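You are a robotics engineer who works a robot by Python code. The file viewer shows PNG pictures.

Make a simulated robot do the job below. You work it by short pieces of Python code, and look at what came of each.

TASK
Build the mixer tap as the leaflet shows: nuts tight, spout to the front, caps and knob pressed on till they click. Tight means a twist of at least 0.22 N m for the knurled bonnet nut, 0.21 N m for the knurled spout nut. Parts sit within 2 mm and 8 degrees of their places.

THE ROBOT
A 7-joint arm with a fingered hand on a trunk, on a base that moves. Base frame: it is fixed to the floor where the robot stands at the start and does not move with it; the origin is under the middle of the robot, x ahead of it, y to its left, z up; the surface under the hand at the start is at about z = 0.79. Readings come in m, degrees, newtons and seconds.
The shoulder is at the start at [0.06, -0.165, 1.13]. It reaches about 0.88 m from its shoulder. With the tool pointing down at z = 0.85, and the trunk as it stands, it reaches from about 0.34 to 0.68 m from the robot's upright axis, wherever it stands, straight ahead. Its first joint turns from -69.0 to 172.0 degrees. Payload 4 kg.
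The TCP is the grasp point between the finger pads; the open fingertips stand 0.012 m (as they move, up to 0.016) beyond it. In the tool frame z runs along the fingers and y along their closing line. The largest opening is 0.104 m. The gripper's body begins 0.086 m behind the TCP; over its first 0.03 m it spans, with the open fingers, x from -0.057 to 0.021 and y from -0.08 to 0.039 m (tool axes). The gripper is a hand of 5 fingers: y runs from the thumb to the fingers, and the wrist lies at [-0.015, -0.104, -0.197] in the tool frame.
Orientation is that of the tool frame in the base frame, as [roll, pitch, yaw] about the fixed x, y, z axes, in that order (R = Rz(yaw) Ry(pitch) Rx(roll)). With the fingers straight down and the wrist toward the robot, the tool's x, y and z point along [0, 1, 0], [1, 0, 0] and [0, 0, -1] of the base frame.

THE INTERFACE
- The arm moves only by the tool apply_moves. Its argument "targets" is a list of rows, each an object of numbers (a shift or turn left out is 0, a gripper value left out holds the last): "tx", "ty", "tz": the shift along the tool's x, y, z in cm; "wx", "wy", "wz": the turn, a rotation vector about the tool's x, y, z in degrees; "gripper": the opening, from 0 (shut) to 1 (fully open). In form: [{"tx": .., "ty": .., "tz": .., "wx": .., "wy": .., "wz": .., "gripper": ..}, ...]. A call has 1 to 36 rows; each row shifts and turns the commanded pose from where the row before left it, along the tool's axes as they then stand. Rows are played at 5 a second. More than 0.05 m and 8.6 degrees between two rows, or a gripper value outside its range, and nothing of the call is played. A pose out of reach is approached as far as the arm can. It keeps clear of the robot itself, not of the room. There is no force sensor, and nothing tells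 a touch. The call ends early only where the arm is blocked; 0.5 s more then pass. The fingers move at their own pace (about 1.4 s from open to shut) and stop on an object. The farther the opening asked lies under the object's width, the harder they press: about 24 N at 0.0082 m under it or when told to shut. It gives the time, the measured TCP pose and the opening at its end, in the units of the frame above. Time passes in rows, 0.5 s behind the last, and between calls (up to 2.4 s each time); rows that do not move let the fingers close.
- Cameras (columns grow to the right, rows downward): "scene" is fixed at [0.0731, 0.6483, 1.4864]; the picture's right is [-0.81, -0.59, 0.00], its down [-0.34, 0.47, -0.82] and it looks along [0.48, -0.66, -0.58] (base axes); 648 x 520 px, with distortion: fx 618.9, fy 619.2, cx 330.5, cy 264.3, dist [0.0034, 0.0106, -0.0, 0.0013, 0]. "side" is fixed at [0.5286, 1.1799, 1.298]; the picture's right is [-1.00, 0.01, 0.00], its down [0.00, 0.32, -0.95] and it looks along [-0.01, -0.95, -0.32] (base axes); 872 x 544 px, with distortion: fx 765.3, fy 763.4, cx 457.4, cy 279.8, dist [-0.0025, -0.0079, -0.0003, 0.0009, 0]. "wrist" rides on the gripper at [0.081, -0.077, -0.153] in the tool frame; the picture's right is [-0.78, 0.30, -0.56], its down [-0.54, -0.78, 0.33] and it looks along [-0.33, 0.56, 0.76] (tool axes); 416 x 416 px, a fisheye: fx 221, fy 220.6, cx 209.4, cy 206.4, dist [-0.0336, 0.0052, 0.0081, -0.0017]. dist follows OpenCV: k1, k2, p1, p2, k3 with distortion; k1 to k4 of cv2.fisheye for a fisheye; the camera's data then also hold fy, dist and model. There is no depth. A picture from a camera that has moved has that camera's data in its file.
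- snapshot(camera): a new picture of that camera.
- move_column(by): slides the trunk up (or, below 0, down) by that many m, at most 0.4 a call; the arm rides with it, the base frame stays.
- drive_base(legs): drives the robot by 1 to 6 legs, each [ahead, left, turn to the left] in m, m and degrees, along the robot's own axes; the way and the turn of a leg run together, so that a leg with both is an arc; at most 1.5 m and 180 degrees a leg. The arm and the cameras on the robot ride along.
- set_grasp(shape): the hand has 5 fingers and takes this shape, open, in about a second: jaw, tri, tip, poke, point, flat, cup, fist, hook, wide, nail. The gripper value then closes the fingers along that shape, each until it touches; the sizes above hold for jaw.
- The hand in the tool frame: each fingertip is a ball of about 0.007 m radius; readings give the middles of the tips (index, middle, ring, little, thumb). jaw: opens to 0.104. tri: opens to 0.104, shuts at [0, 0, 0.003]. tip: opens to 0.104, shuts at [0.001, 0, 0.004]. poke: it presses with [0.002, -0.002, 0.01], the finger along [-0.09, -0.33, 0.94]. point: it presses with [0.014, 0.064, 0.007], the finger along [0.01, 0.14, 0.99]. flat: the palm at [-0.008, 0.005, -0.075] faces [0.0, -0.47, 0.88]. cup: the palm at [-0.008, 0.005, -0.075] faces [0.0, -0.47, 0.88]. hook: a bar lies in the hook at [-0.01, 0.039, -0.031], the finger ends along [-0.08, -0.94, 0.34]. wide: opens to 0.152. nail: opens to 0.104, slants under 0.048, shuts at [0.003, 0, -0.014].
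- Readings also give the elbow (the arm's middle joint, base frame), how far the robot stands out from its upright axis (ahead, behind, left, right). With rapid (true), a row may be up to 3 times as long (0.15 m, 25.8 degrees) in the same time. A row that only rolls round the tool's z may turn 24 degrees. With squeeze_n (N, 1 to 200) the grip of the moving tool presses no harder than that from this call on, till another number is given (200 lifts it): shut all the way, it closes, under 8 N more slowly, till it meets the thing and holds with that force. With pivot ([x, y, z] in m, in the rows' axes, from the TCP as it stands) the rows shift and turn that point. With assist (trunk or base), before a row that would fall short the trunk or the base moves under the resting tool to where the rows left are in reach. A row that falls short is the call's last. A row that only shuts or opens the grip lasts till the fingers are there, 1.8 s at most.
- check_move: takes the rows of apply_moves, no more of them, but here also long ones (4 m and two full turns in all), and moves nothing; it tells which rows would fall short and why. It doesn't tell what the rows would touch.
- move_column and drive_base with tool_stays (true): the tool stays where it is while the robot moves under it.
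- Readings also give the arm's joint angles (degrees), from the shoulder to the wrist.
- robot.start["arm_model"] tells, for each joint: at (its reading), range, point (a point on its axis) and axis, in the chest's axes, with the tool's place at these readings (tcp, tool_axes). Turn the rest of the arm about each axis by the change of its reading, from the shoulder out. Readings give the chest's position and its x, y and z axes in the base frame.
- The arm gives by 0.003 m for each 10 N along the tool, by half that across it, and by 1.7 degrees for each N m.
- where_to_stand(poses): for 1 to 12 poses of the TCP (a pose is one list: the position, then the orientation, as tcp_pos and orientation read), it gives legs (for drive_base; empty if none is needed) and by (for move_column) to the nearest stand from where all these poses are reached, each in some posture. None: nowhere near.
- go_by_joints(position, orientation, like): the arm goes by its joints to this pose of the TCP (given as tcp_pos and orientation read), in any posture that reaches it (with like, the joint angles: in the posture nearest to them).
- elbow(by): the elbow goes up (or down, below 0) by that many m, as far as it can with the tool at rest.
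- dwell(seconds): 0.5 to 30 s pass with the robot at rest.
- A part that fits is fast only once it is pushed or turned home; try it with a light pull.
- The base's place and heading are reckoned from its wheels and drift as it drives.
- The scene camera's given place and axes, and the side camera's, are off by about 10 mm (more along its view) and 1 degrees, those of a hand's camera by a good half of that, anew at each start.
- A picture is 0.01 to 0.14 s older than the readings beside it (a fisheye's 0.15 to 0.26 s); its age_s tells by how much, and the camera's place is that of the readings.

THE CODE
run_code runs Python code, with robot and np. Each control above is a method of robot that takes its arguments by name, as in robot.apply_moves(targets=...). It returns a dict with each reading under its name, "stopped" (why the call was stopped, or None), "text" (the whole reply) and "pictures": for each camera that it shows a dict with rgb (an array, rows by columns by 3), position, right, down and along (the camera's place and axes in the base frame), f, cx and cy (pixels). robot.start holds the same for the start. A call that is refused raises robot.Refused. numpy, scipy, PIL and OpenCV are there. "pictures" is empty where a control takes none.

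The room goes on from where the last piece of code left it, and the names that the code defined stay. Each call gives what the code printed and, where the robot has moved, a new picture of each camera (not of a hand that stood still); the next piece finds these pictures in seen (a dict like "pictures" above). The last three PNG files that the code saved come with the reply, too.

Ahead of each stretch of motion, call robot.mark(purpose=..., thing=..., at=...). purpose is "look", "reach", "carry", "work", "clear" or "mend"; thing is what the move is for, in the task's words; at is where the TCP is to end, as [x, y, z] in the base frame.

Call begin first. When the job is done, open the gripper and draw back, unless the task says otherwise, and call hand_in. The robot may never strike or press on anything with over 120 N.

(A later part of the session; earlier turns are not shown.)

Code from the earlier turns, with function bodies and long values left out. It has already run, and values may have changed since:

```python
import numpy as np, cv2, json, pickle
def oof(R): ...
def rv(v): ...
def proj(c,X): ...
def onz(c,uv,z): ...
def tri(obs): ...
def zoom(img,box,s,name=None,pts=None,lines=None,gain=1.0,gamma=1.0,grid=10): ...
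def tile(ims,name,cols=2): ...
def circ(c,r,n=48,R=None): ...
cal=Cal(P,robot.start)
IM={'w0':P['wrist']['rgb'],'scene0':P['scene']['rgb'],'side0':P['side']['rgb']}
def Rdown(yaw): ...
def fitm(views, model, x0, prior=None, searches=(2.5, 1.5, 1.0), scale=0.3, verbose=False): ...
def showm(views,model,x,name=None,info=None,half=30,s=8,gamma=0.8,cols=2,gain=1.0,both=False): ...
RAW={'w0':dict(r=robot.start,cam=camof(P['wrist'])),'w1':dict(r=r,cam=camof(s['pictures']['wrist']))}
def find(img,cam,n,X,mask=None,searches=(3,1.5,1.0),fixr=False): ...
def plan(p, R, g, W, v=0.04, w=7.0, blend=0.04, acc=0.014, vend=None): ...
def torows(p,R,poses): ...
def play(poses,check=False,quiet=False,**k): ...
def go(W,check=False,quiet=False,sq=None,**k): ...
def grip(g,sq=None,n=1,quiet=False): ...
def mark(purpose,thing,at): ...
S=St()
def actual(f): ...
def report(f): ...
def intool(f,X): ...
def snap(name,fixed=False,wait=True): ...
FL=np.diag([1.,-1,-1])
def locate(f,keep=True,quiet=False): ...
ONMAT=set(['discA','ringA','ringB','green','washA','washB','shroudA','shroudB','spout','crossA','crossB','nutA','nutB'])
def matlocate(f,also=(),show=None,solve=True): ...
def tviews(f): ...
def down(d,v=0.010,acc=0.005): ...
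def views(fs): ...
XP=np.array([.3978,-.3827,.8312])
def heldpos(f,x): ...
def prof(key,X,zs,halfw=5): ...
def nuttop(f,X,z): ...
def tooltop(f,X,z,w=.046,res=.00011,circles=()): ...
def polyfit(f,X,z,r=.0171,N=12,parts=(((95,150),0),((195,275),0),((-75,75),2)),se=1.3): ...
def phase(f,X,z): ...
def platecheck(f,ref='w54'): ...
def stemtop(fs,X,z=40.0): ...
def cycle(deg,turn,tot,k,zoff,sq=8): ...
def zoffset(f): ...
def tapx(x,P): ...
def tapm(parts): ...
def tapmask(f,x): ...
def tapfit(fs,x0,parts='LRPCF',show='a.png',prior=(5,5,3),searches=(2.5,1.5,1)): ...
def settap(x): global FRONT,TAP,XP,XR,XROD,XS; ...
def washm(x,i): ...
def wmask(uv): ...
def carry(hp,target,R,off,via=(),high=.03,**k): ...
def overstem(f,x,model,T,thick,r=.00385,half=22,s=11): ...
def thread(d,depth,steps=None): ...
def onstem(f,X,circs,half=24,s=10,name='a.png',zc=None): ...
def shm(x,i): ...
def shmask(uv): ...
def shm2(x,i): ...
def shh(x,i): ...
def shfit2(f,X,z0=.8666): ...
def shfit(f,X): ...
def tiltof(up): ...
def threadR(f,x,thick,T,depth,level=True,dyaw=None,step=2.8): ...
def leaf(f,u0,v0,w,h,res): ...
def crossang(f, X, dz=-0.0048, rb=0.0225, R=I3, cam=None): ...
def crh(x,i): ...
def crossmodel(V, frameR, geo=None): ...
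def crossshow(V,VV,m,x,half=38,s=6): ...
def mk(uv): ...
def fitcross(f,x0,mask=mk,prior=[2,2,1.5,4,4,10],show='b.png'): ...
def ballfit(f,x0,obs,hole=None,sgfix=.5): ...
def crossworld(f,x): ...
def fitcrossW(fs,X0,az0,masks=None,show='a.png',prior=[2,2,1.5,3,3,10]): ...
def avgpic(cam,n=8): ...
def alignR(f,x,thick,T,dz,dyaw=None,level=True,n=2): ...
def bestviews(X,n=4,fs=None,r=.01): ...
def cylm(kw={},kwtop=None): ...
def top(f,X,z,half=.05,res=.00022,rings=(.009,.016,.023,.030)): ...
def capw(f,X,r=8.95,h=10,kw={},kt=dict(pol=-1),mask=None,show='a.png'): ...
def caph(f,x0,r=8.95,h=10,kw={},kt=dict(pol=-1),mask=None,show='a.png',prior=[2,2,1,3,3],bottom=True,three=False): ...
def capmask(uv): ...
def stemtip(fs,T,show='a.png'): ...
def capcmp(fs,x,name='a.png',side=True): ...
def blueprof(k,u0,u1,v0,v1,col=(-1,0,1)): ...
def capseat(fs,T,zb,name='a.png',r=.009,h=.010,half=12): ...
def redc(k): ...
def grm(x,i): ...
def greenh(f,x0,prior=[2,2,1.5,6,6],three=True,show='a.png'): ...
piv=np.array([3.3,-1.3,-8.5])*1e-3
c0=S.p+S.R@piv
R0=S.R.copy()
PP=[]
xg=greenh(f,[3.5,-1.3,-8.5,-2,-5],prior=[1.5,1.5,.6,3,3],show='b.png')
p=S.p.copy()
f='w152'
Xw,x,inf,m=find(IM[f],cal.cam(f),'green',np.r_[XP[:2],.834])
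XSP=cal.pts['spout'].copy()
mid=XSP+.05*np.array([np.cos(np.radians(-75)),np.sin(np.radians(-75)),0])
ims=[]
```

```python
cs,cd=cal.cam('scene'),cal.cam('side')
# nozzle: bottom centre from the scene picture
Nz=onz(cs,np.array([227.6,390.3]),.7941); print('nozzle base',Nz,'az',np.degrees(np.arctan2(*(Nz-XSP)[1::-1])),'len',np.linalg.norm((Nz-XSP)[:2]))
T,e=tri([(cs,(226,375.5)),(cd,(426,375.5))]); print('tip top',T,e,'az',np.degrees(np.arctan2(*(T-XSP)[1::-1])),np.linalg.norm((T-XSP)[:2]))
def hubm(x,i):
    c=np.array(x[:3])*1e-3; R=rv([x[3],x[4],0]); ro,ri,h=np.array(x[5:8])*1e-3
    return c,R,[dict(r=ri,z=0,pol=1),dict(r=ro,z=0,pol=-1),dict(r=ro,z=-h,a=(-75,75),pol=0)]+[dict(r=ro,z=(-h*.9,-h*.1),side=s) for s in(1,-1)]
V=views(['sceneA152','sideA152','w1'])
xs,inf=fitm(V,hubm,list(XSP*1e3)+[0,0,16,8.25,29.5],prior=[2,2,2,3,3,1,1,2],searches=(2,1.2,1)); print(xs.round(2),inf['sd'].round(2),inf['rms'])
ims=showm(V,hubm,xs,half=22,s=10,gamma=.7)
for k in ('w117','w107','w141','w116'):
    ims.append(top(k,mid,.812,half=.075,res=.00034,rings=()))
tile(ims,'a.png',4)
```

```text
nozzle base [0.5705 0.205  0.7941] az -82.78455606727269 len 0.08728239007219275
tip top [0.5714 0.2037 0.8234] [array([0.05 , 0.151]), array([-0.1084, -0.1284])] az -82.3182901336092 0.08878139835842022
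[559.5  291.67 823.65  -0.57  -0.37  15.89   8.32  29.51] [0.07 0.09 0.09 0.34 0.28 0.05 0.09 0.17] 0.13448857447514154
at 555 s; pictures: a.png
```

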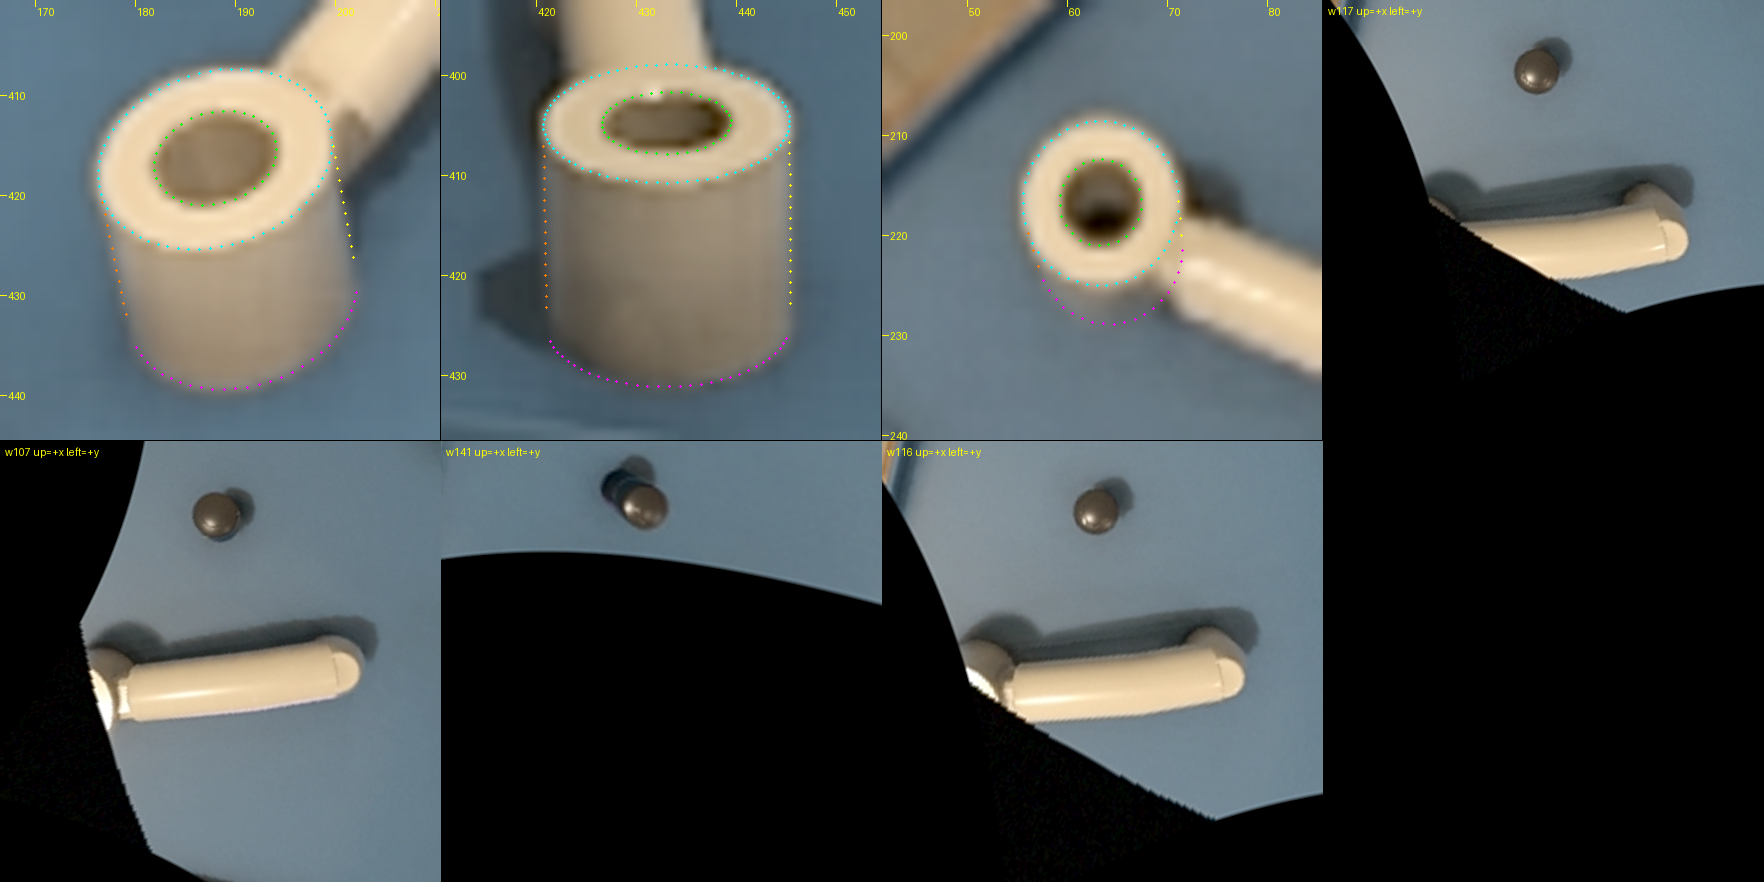

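```python
XSP=xs[:3]*1e-3; AZS=-82.5; Rn=Rdown(AZS+180); OFFM=np.array([3.0,-1.6,14.0])*1e-3
pg=np.r_[XSP[:2],.8153]-Rn@np.array([-.3,-.9,0])*1e-3
mark('reach','spout',pg)
S.r=robot.set_grasp(shape='tri'); S.g=1.0
ph=pg+[0,0,.027]-OFFM
W=[(S.p+[0,.012,.03],None,.92),(np.array([.42,-.2,.925]),Rdown(28),.7),(ph+[-.02,-.07,.055],Rdown(90),.42),(ph+[0,-.003,.018],Rn,.40),(ph,Rn,.40)]
c=robot.check_move(targets=torows(S.p,S.R,plan(S.p,S.R,S.g,W))); print(c['text'])
if 'every row' in c['text']:
    go(W)
    snap('w153',True); f='w153'; matlocate(f,also=('spout',),solve=False,show='a.png'); print(RAW[f]['r']['fingertips'])
    Xw,x,inf,m=find(IM[f],cal.cam(f),'spout',XSP); print('in tool',intool(f,Xw)*1e3,x)
```

```text
every row is in reach
fingertips at the last pose, as now bent (base frame): [[0.616, 0.306, 0.837], [0.617, 0.29, 0.836], [0.557, 0.266, 0.897], [0.557, 0.255, 0.903], [0.502, 0.284, 0.839]]
26 rows t 561.7 tcp [0.561, 0.2913, 0.8424] [179.8, 0.0, 97.3] err [ 3.6 -2.4 14.1] [ 0.  -0.2 -0.2] w 0.0427 q [92.7, 9.8, -107.8, 96.2, -128.6, 69.2, -88.3] chest 1.1259 stop None turn [110.0, -50.0] []
w153 cam-derived minus cmd [ 4.01 -2.66 13.6 ] [-0.03 -0.11  0.01]  reading minus cmd [ 3.25 -2.88 13.6 ] [ 0.03 -0.2  -0.2 ]
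w153 {'spout': ([0.3, -0.5], [8.66, 16.03], np.float64(0.15))}
w153 too few marks 0
w153 act [0.5608 0.2913 0.8416] | act-cam [-0.6  0.3 -0.3] [ 0.  0. -0.] | act-read [ 0.2  0.5 -0.3] [-0.05  0.09  0.21] | act-cmd [ 3.4 -2.4 13.3] [-0.03 -0.11  0.01]
[[0.0088, 0.0282, 0.0038], [-0.0091, 0.0282, 0.0045], [-0.0245, -0.0068, -0.0555], [-0.0359, -0.0078, -0.0616], [-0.0002, -0.0284, 0.0022]]
in tool [ 0.494  -1.244  17.9941] [559.5332 291.6346   8.6472  15.9997]
at 562 s; pictures: scene, wrist, side, a.png
```

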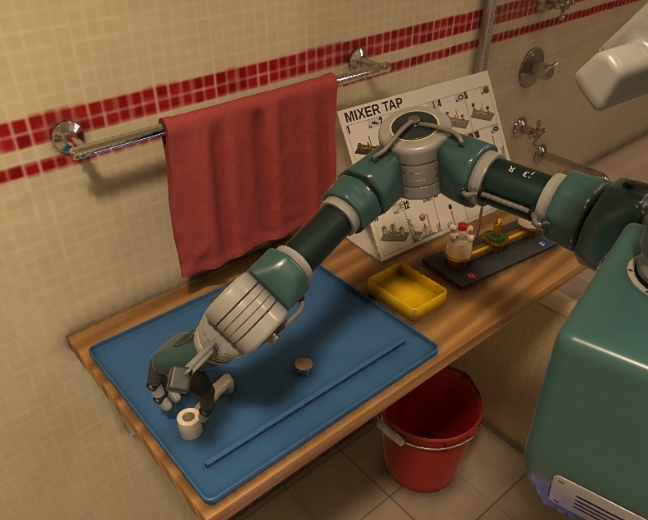

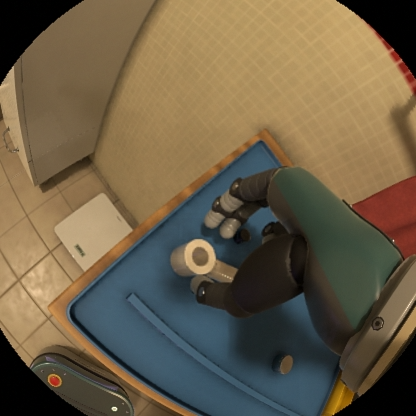

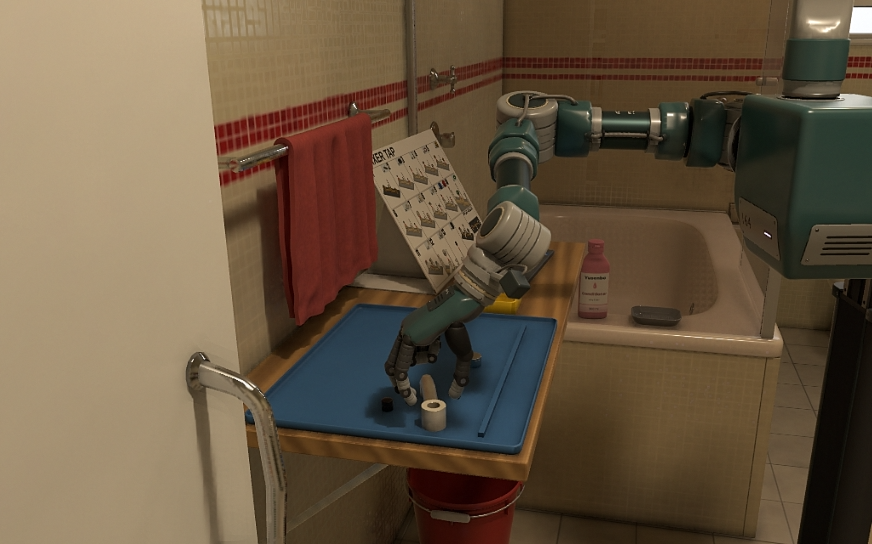

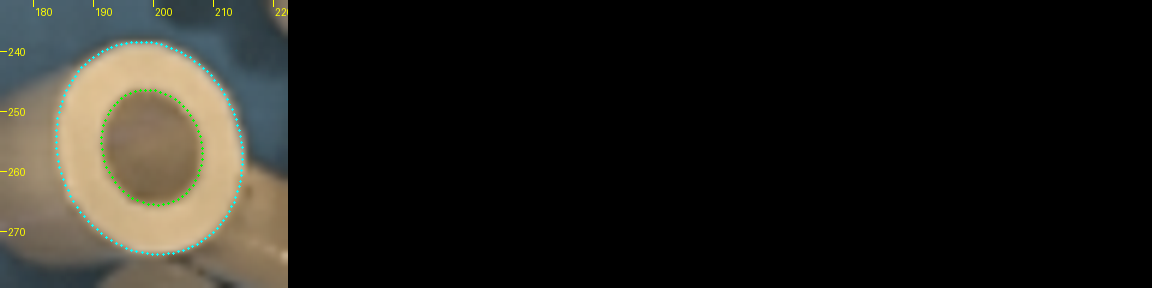

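```python
down([.7,-.3,26])
grip(0,sq=12,n=2)
ONMAT.discard('spout')
mark('carry','spout',[.40,-.384,.90])
play([(S.p+np.array(d)*1e-3,S.R,0) for d in [(0,0,3),(0,0,10),(0,-1,19),(0,-2,24)]])
snap('w154',True); f='w154'; report(f); print(RAW[f]['r']['fingertips'])
def hubh(x,i):
    c=np.array(x[:3])*1e-3; R=rv([x[3],x[4],0])@FL; ro,ri,h=.016,.0085,.0296
    E=[dict(r=ri,z=0,pol=1),dict(r=ro,z=0,pol=-1),dict(r=ro,z=-h,a=(-60,60),pol=0,wt=.7)]
    return c,R,E
def spouth(f,x0,prior=[2,2,2,5,5],three=False,show='a.png',mask=None):
    V=tviews(f); VV=[(V[0][0],V[0][1],mask)]+(V[1:] if three else [])
    x,inf=fitm(VV,hubh,x0,prior=prior,searches=(3,1.5,1)); print('hub',x.round(2),inf['sd'].round(2),round(inf['rms'],2),inf['per'])
    if show: tile(showm(V[:1],hubh,x,half=34,s=7,gamma=.6,both=True)+showm(V[1:],hubh,x,half=24,s=10,gamma=.6,both=True),show,2)
    return x
xh=spouth(f,[-.3,-.9,-8,0,0])
```

```text
5 rows t 563.7 tcp [0.5612, 0.2925, 0.814] [179.8, 0.0, 97.4] err [ 4.2 -1.8 11.7] [ 0.  -0.2 -0.1] w 0.0427 q [90.1, 9.1, -109.5, 94.6, -131.5, 67.7, -87.0] chest 1.1259 stop None turn [110.0, -50.0] []
2 rows t 565.2 tcp [0.561, 0.2924, 0.8141] [179.8, 0.0, 97.3] err [ 4.  -1.9 11.8] [ 0.  -0.2 -0.2] w 0.0258 q [90.1, 9.1, -109.5, 94.6, -131.5, 67.7, -87.0] chest 1.1259 stop None turn [110.0, -50.0] []
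4 rows t 566.3 tcp [0.5606, 0.2896, 0.84] [179.8, 0.0, 97.3] err [ 3.6 -2.7 13.7] [ 0.  -0.2 -0.2] w 0.0251 q [92.4, 10.0, -108.0, 96.3, -129.0, 68.9, -88.1] chest 1.1259 stop None turn [120.0, -50.0] []
w154 cam-derived minus cmd [ 4.6  -1.73 11.27] [ 0.08 -0.11  0.  ]  reading minus cmd [ 3.93 -2.74 13.4 ] [ 0.03 -0.2  -0.2 ]
w154 act [0.5612 0.2901 0.8386] | act-cam [-0.3 -0.5  1.1] [0. 0. 0.] | act-read [ 0.3  0.5 -1.1] [0.05 0.09 0.2 ] | act-cmd [ 4.3 -2.2 12.3] [ 0.08 -0.11  0.  ]
[[0.009, 0.0183, 0.0039], [-0.0087, 0.0193, 0.0041], [-0.0248, -0.0049, -0.0658], [-0.0371, -0.0061, -0.071], [0.0005, -0.0208, 0.0032]]
hub [-1.72 -1.27 -9.18 -0.47  6.55] [0.33 0.28 0.39 0.64 0.66] 0.19 [(0, 0, 42, -0.22), (0, 1, 72, 0.05), (0, 2, 37, -0.02)]
at 567 s; pictures: scene, wrist, side, a.png
```

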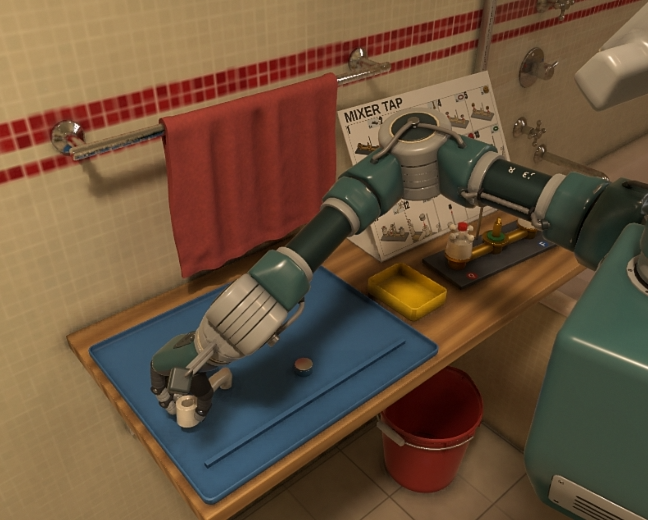

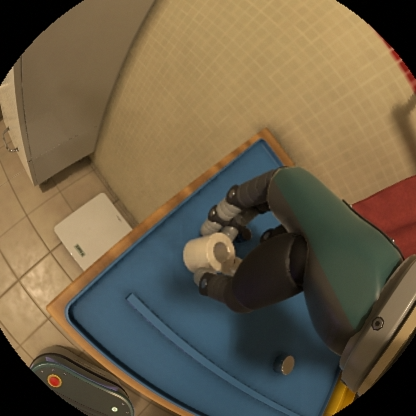

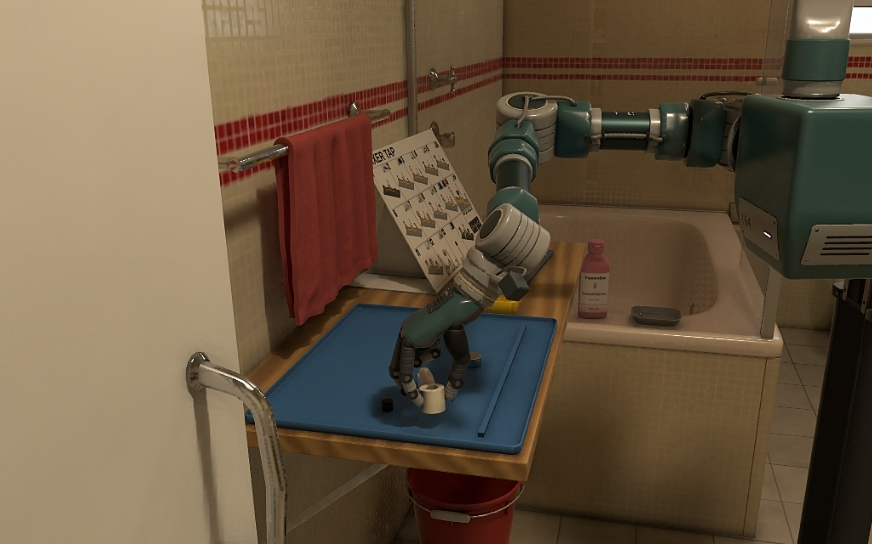

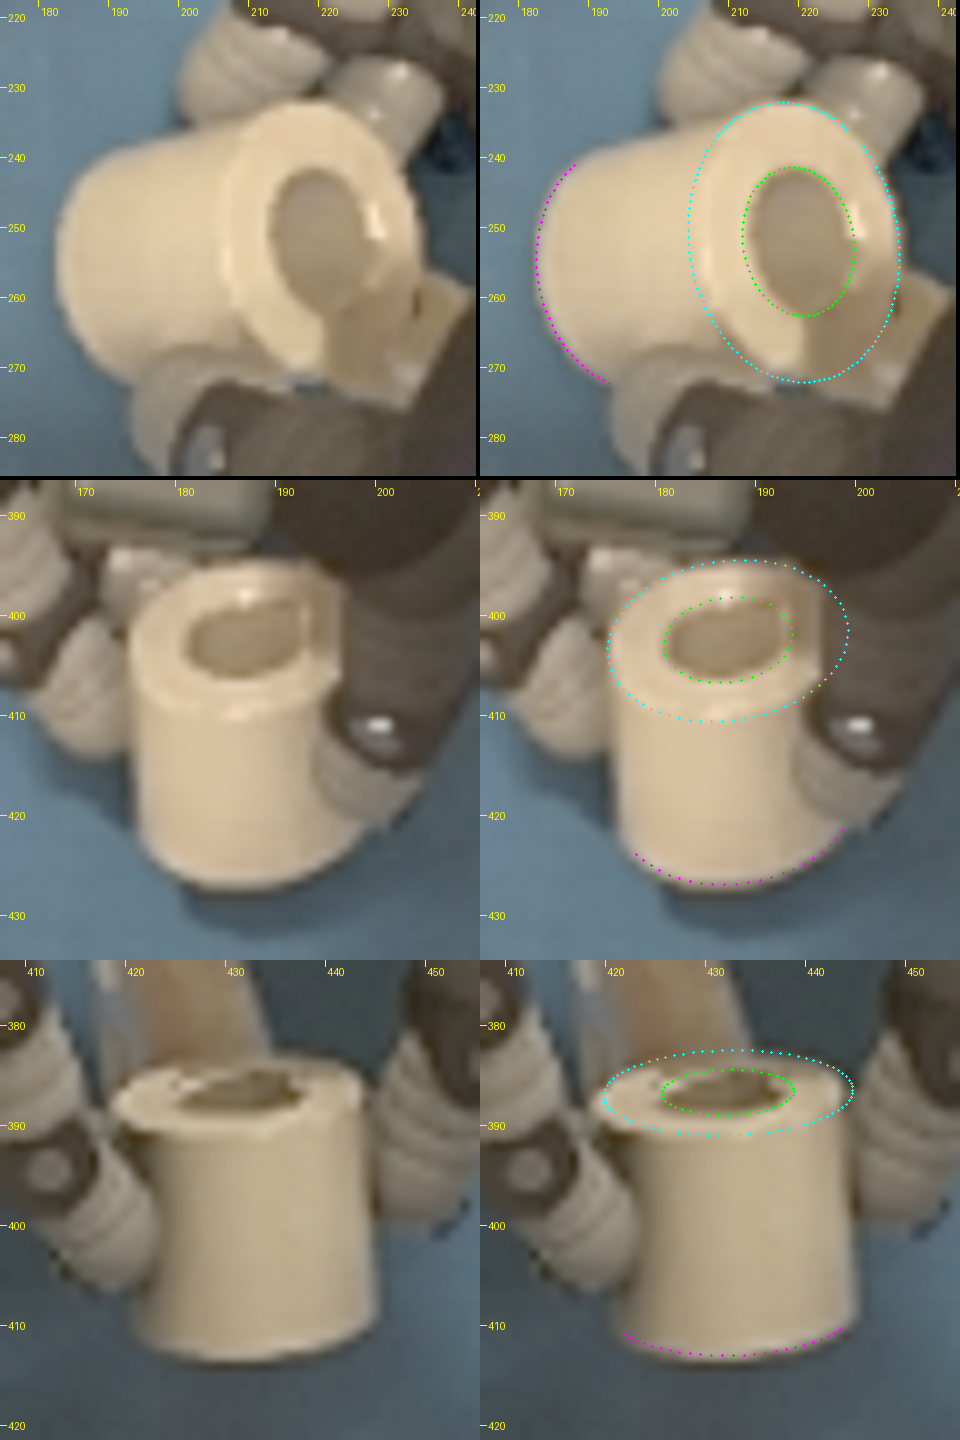

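```python
x154=spouth('w154',xh,three=True,show=None)
grip(0,sq=20,n=2)
snap('w155',True); f='w155'; print(RAW[f]['r']['fingertips'])
x155=spouth(f,x154,three=True,show=None)
robot.dwell(seconds=0.6); snap('w156',True); f='w156'
x156=spouth(f,x155,three=True)
```

```text
hub [-2.64 -0.27 -8.19  1.58  7.98] [0.09 0.07 0.1  0.26 0.25] 0.24 [(0, 0, 57, -0.12), (0, 1, 111, 0.0), (0, 2, 37, -0.02), (1, 0, 34, -0.11), (1, 1, 61, 0.02), (1, 2, 22, 0.08), (2, 0, 41, -0.18), (2, 1, 77, 0.02), (2, 2, 25, -0.06)]
2 rows t 567.7 tcp [0.5608, 0.2897, 0.8396] [179.8, 0.0, 97.3] err [ 3.8 -2.6 13.3] [ 0.  -0.2 -0.2] w 0.0212 q [92.4, 10.0, -108.0, 96.2, -129.1, 68.9, -88.1] chest 1.1259 stop None turn [120.0, -50.0] []
w155 cam-derived minus cmd [ 4.61 -1.69 11.26] [ 0.09 -0.11  0.01]  reading minus cmd [ 3.83 -2.64 13.4 ] [ 0.03 -0.2  -0.2 ]
[[0.0088, 0.0168, 0.0039], [-0.0085, 0.0175, 0.0039], [-0.025, -0.0043, -0.0649], [-0.0371, -0.0061, -0.071], [0.0005, -0.0208, 0.0032]]
hub [-2.67 -0.44 -7.99  1.41  6.92] [0.09 0.07 0.1  0.29 0.25] 0.23 [(0, 0, 58, -0.07), (0, 1, 106, -0.04), (0, 2, 37, -0.04), (1, 0, 34, -0.09), (1, 1, 61, 0.01), (1, 2, 22, 0.07), (2, 0, 41, -0.14), (2, 1, 77, -0.05), (2, 2, 25, -0.05)]
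w156 cam-derived minus cmd [ 4.6  -1.71 11.26] [ 0.08 -0.11  0.01]  reading minus cmd [ 3.83 -2.64 13.3 ] [ 0.03 -0.2  -0.2 ]
hub [-2.69 -0.45 -8.01  1.35  6.9 ] [0.09 0.07 0.1  0.29 0.25] 0.22 [(0, 0, 57, -0.01), (0, 1, 109, -0.03), (0, 2, 37, -0.06), (1, 0, 31, -0.08), (1, 1, 62, 0.02), (1, 2, 22, 0.05), (2, 0, 41, -0.11), (2, 1, 77, -0.08), (2, 2, 25, -0.07)]
at 569 s; pictures: scene, wrist, side, a.png
```

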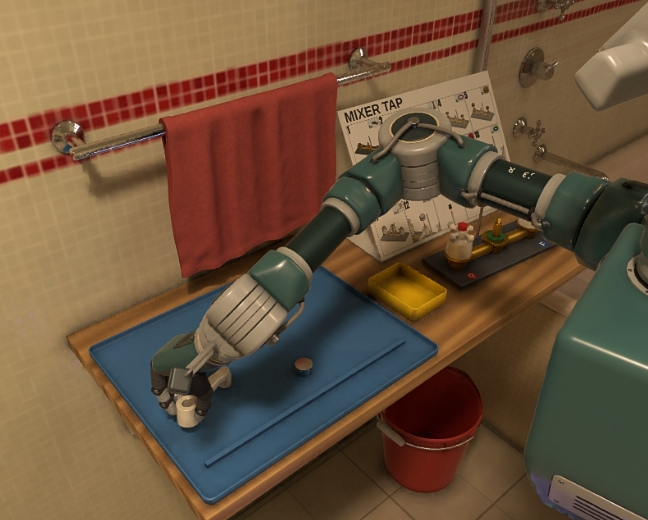

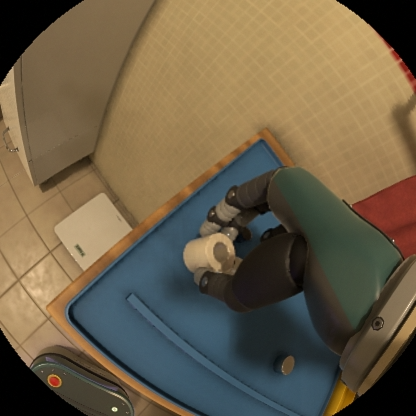

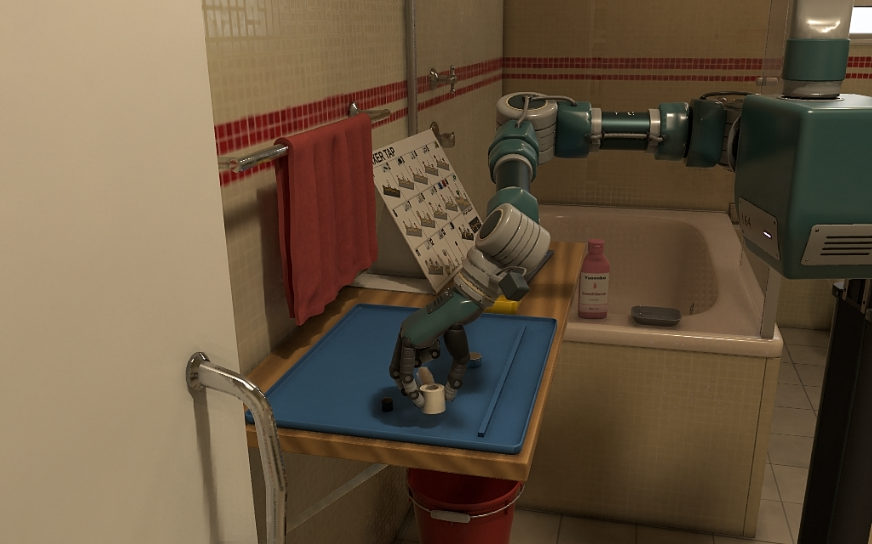

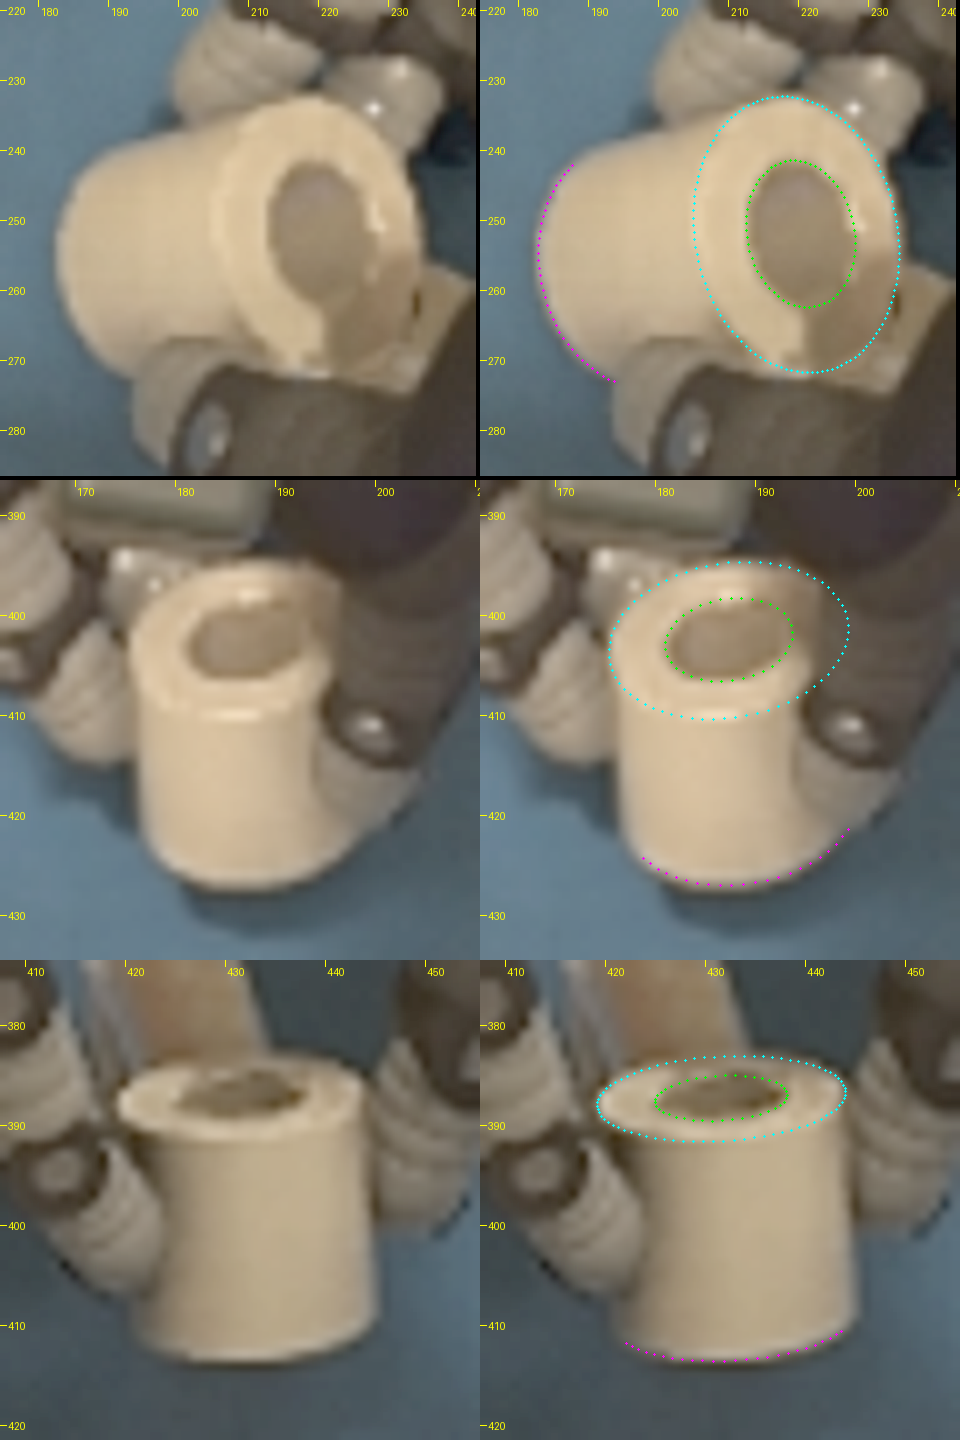

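```python
xh=np.array([-2.2,-.85,-8.5,.6,6.8])
# spout model in its own frame: origin hub top centre, x along the tube, z up
NOZ=np.array([.088,0,-.0296]); TIP=np.array([.0885,0,-.0003])
def spoutlines(c,R,cam):
    P=[circ(c,.016,40,R),circ(c-R[:,2]*.0296,.016,40,R),circ(c+R@NOZ,.0085,24,R),circ(c+R@TIP,.006,16,R),np.array([c+R@[s,0,0] for s in np.arange(.02,.09,.004)])]
    return [proj(cam,np.concatenate(P))]
def spoutw(f,x,az):
    pa,Ra=actual(f); return pa+Ra@(np.array(x[:3])*1e-3),Ra@rv([x[3],x[4],0])@FL@rv([0,0,az])
def spoutshow(f,c,R,name='a.png',keys=None,s=6):
    ims=[]
    for im,cam in views(keys or ['scene'+f,'side'+f]):
        L=spoutlines(c,R,cam); A=L[0]; u=np.round((A.min(0)+A.max(0))/2); h=max(30,int((A.max(0)-A.min(0)).max()/2+8)); ss=int(620/2/h)
        box=(u[0]-h,u[1]-h,u[0]+h,u[1]+h); ims.append((zoom(im,box,ss,gamma=.65),zoom(im,box,ss,gamma=.65,lines=L)))
    tile([a for a,b in ims]+[b for a,b in ims],name,len(ims))
c_,R_=spoutw('w156',xh,180.2); spoutshow('w156',c_,R_)
```

```text
at 569 s; pictures: a.png
```

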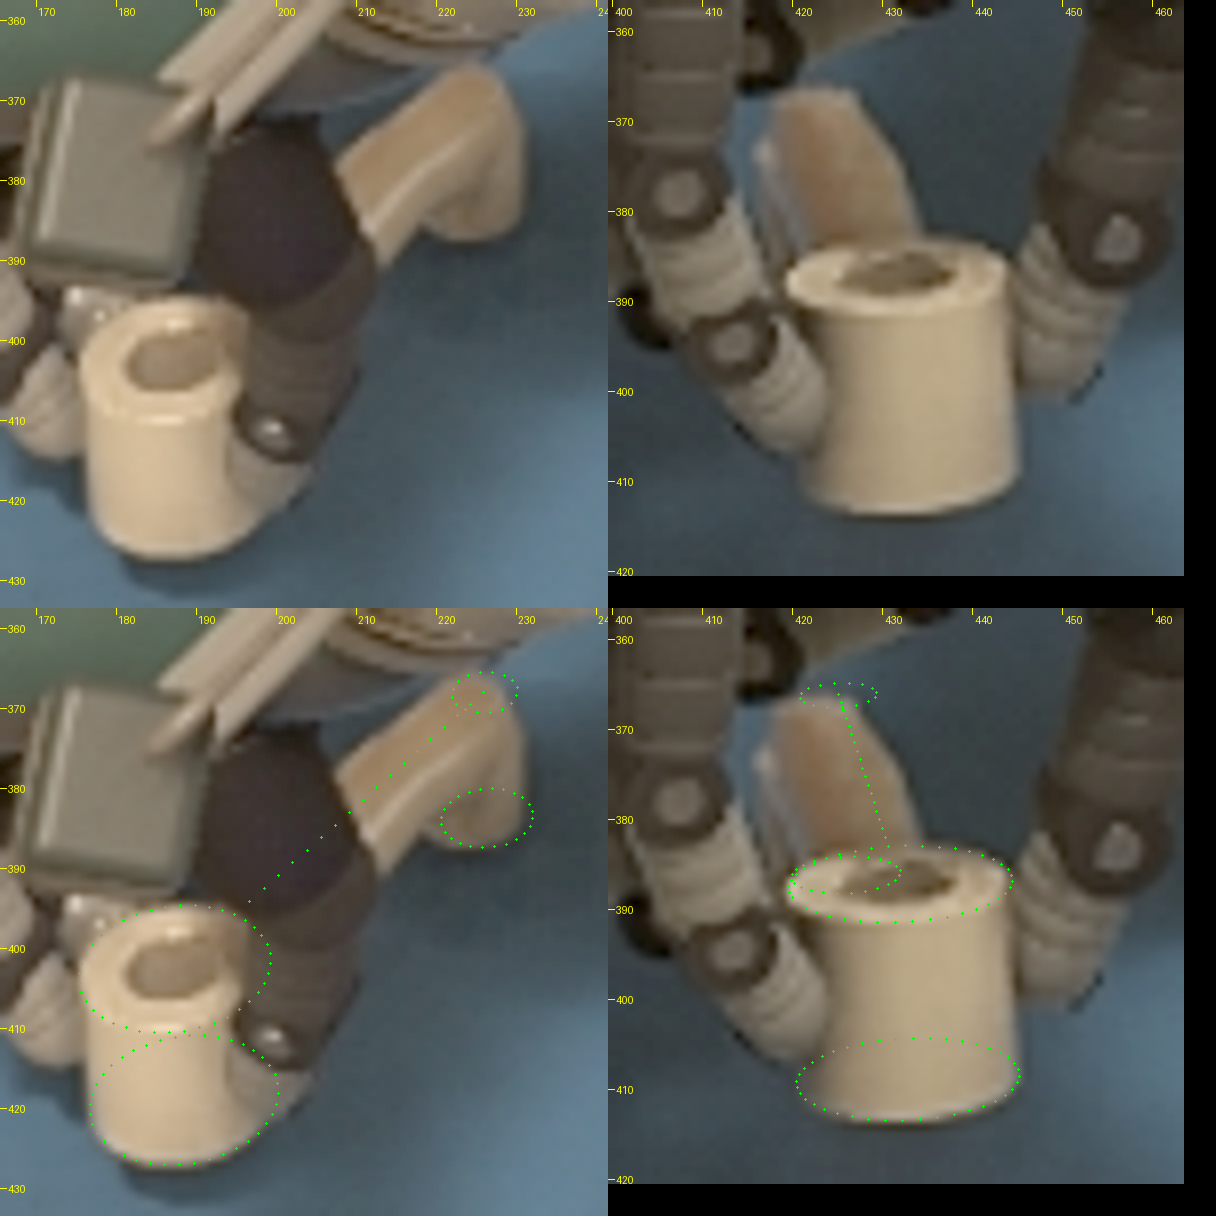

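```python
xh=np.array([-2.2,-.85,-8.5,.8,7.3]); azh=182.7
Rs=rv([xh[3],xh[4],0])@FL@rv([0,0,azh]); Rn=rv([0,0,FRONT])@Rs.T; print(oof(Rn))
hp=xh[:3]-Rs[:,2]*29.6; print(hp)
OFFP=np.array([2.0,-2.6,13.5])*1e-3
pe=np.r_[XP[:2],.8675]-Rn@(hp*1e-3)-OFFP; p0=S.p.copy()
def Rmid(s): return rv([0,0,(1-s)*(97.5-oof(Rn)[2])])@Rn
W2=[(p0+[-.01,-.04,.055],Rmid(.08)),(np.array([.44,-.08,.93]),Rmid(.68)),(np.array([.402,-.30,.94]),Rmid(.96)),(pe+[0,.004,.055],Rn),(pe+[0,0,.018],Rn)]
PP=plan(S.p,S.R,S.g,W2,blend=.025,w=6)+[(pe+[0,0,z*1e-3],Rn,0) for z in (12,6,2,0)]
c=robot.check_move(targets=torows(S.p,S.R,PP)); print(len(PP),c['text']); print(np.array([q[0] for q in PP[-12:]]))
```

```text
[179.1956   7.2998 -22.911 ]
[ 1.561  -1.2622 20.8572]
36 every row is in reach
fingertips at the last pose, as now bent (base frame): [[0.403, -0.403, 0.884], [0.386, -0.397, 0.886], [0.389, -0.373, 0.956], [0.379, -0.367, 0.963], [0.41, -0.365, 0.885]]
[[ 0.4138 -0.2317  0.9369]
 [ 0.4091 -0.2587  0.9381]
 [ 0.4045 -0.2858  0.9393]
 [ 0.4015 -0.317   0.9378]
 [ 0.4003 -0.3526  0.9332]
 [ 0.3995 -0.3778  0.9212]
 [ 0.3995 -0.3816  0.901 ]
 [ 0.3995 -0.3824  0.8929]
 [ 0.3995 -0.3824  0.8869]
 [ 0.3995 -0.3824  0.8809]
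 [ 0.3995 -0.3824  0.8769]
 [ 0.3995 -0.3824  0.8749]]
at 569 s; pictures: scene, wrist, side
```

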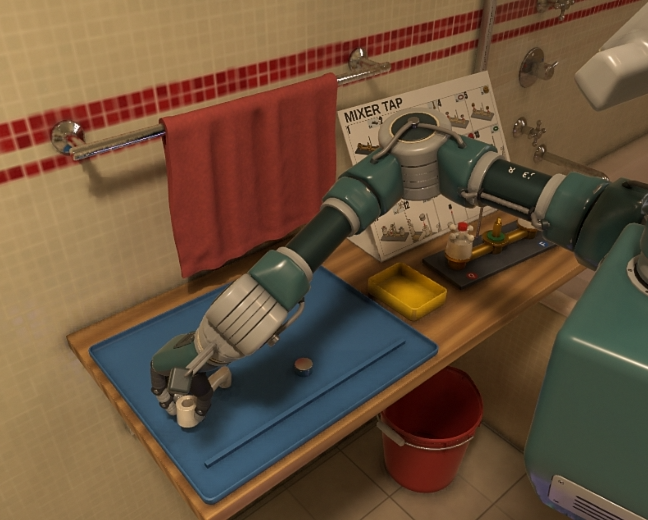

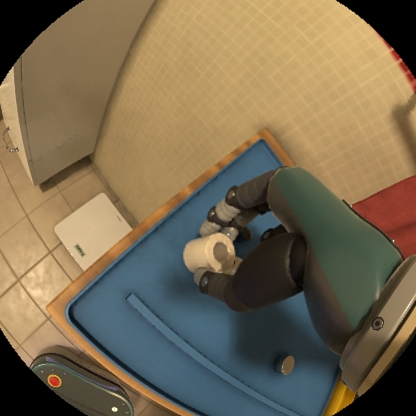

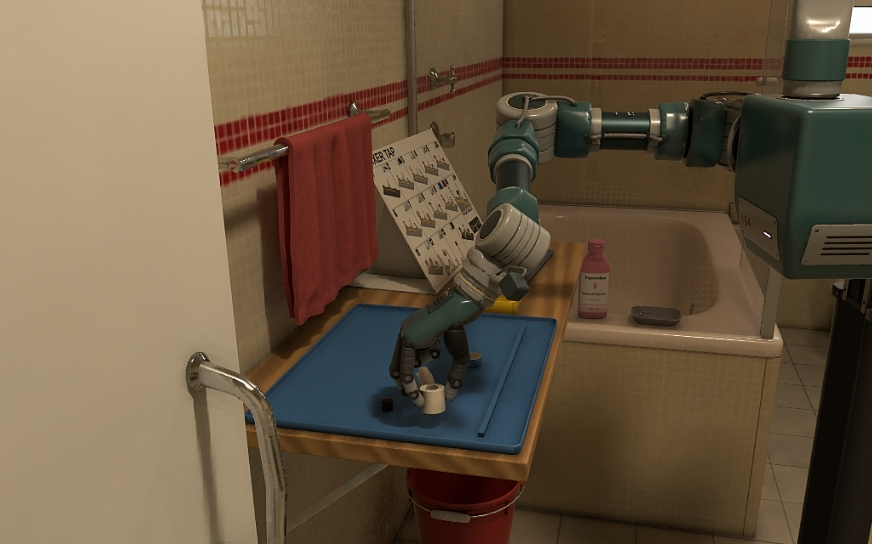

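```python
W2[-1]=(pe+[0,0,.013],Rn)
go(W2,blend=.025,w=6)
snap('w157',True); f='w157'; locate(f); report(f); print(RAW[f]['r']['fingertips'])
x157=spouth(f,xh,prior=[1,1,1,3,3],show='b.png')
c_,R_=spoutw(f,x157,azh); B=c_-R_[:,2]*.0296; print('axis',R_[:,2],'az',np.degrees(np.arctan2(R_[1,0],R_[0,0])),'B-XP',(B-XP)*1e3)
spoutshow(f,c_,R_)
```

```text
32 rows t 576.6 tcp [0.4024, -0.3836, 0.8991] [178.9, 7.0, -23.0] err [ 2.9 -1.2 11.2] [-0.4 -0.2 -0.1] w 0.0209 q [120.5, 81.3, -129.4, 95.8, -114.5, 107.4, -58.8] chest 1.1277 stop None turn [250.0, -100.0] []
w157 cam-derived minus cmd [ 2.78 -2.27 12.16] [-0.25 -0.17 -0.04]  reading minus cmd [ 2.94 -1.26 11.3 ] [-0.3  -0.2  -0.06]
w157 marks 52 rms 0.085 dp [ 0.13 -0.29  0.46  0.14 -0.    0.  ]
w157 act [ 0.4025 -0.3845  0.9001] | act-cam [0.2 0.2 0. ] [ 0.14 -0.    0.  ] | act-read [ 0.1 -0.8  0.9] [0.19 0.02 0.03] | act-cmd [ 3.  -2.1 12.2] [-0.1  -0.18 -0.04]
[[0.0102, 0.0157, 0.0041], [-0.0085, 0.0175, 0.0039], [-0.025, -0.0043, -0.0649], [-0.0371, -0.0061, -0.071], [0.0005, -0.0208, 0.0032]]
hub [-3.65 -0.53 -7.44  1.09 10.96] [0.21 0.18 0.38 0.38 0.31] 0.27 [(0, 0, 66, 0.05), (0, 1, 122, -0.01), (0, 2, 37, -0.07)]
axis [-0.0639  0.022   0.9977] az 159.81115010549058 B-XP [ 1.2835  0.2123 47.1785]
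at 577 s; pictures: scene, wrist, side, b.png, a.png
```

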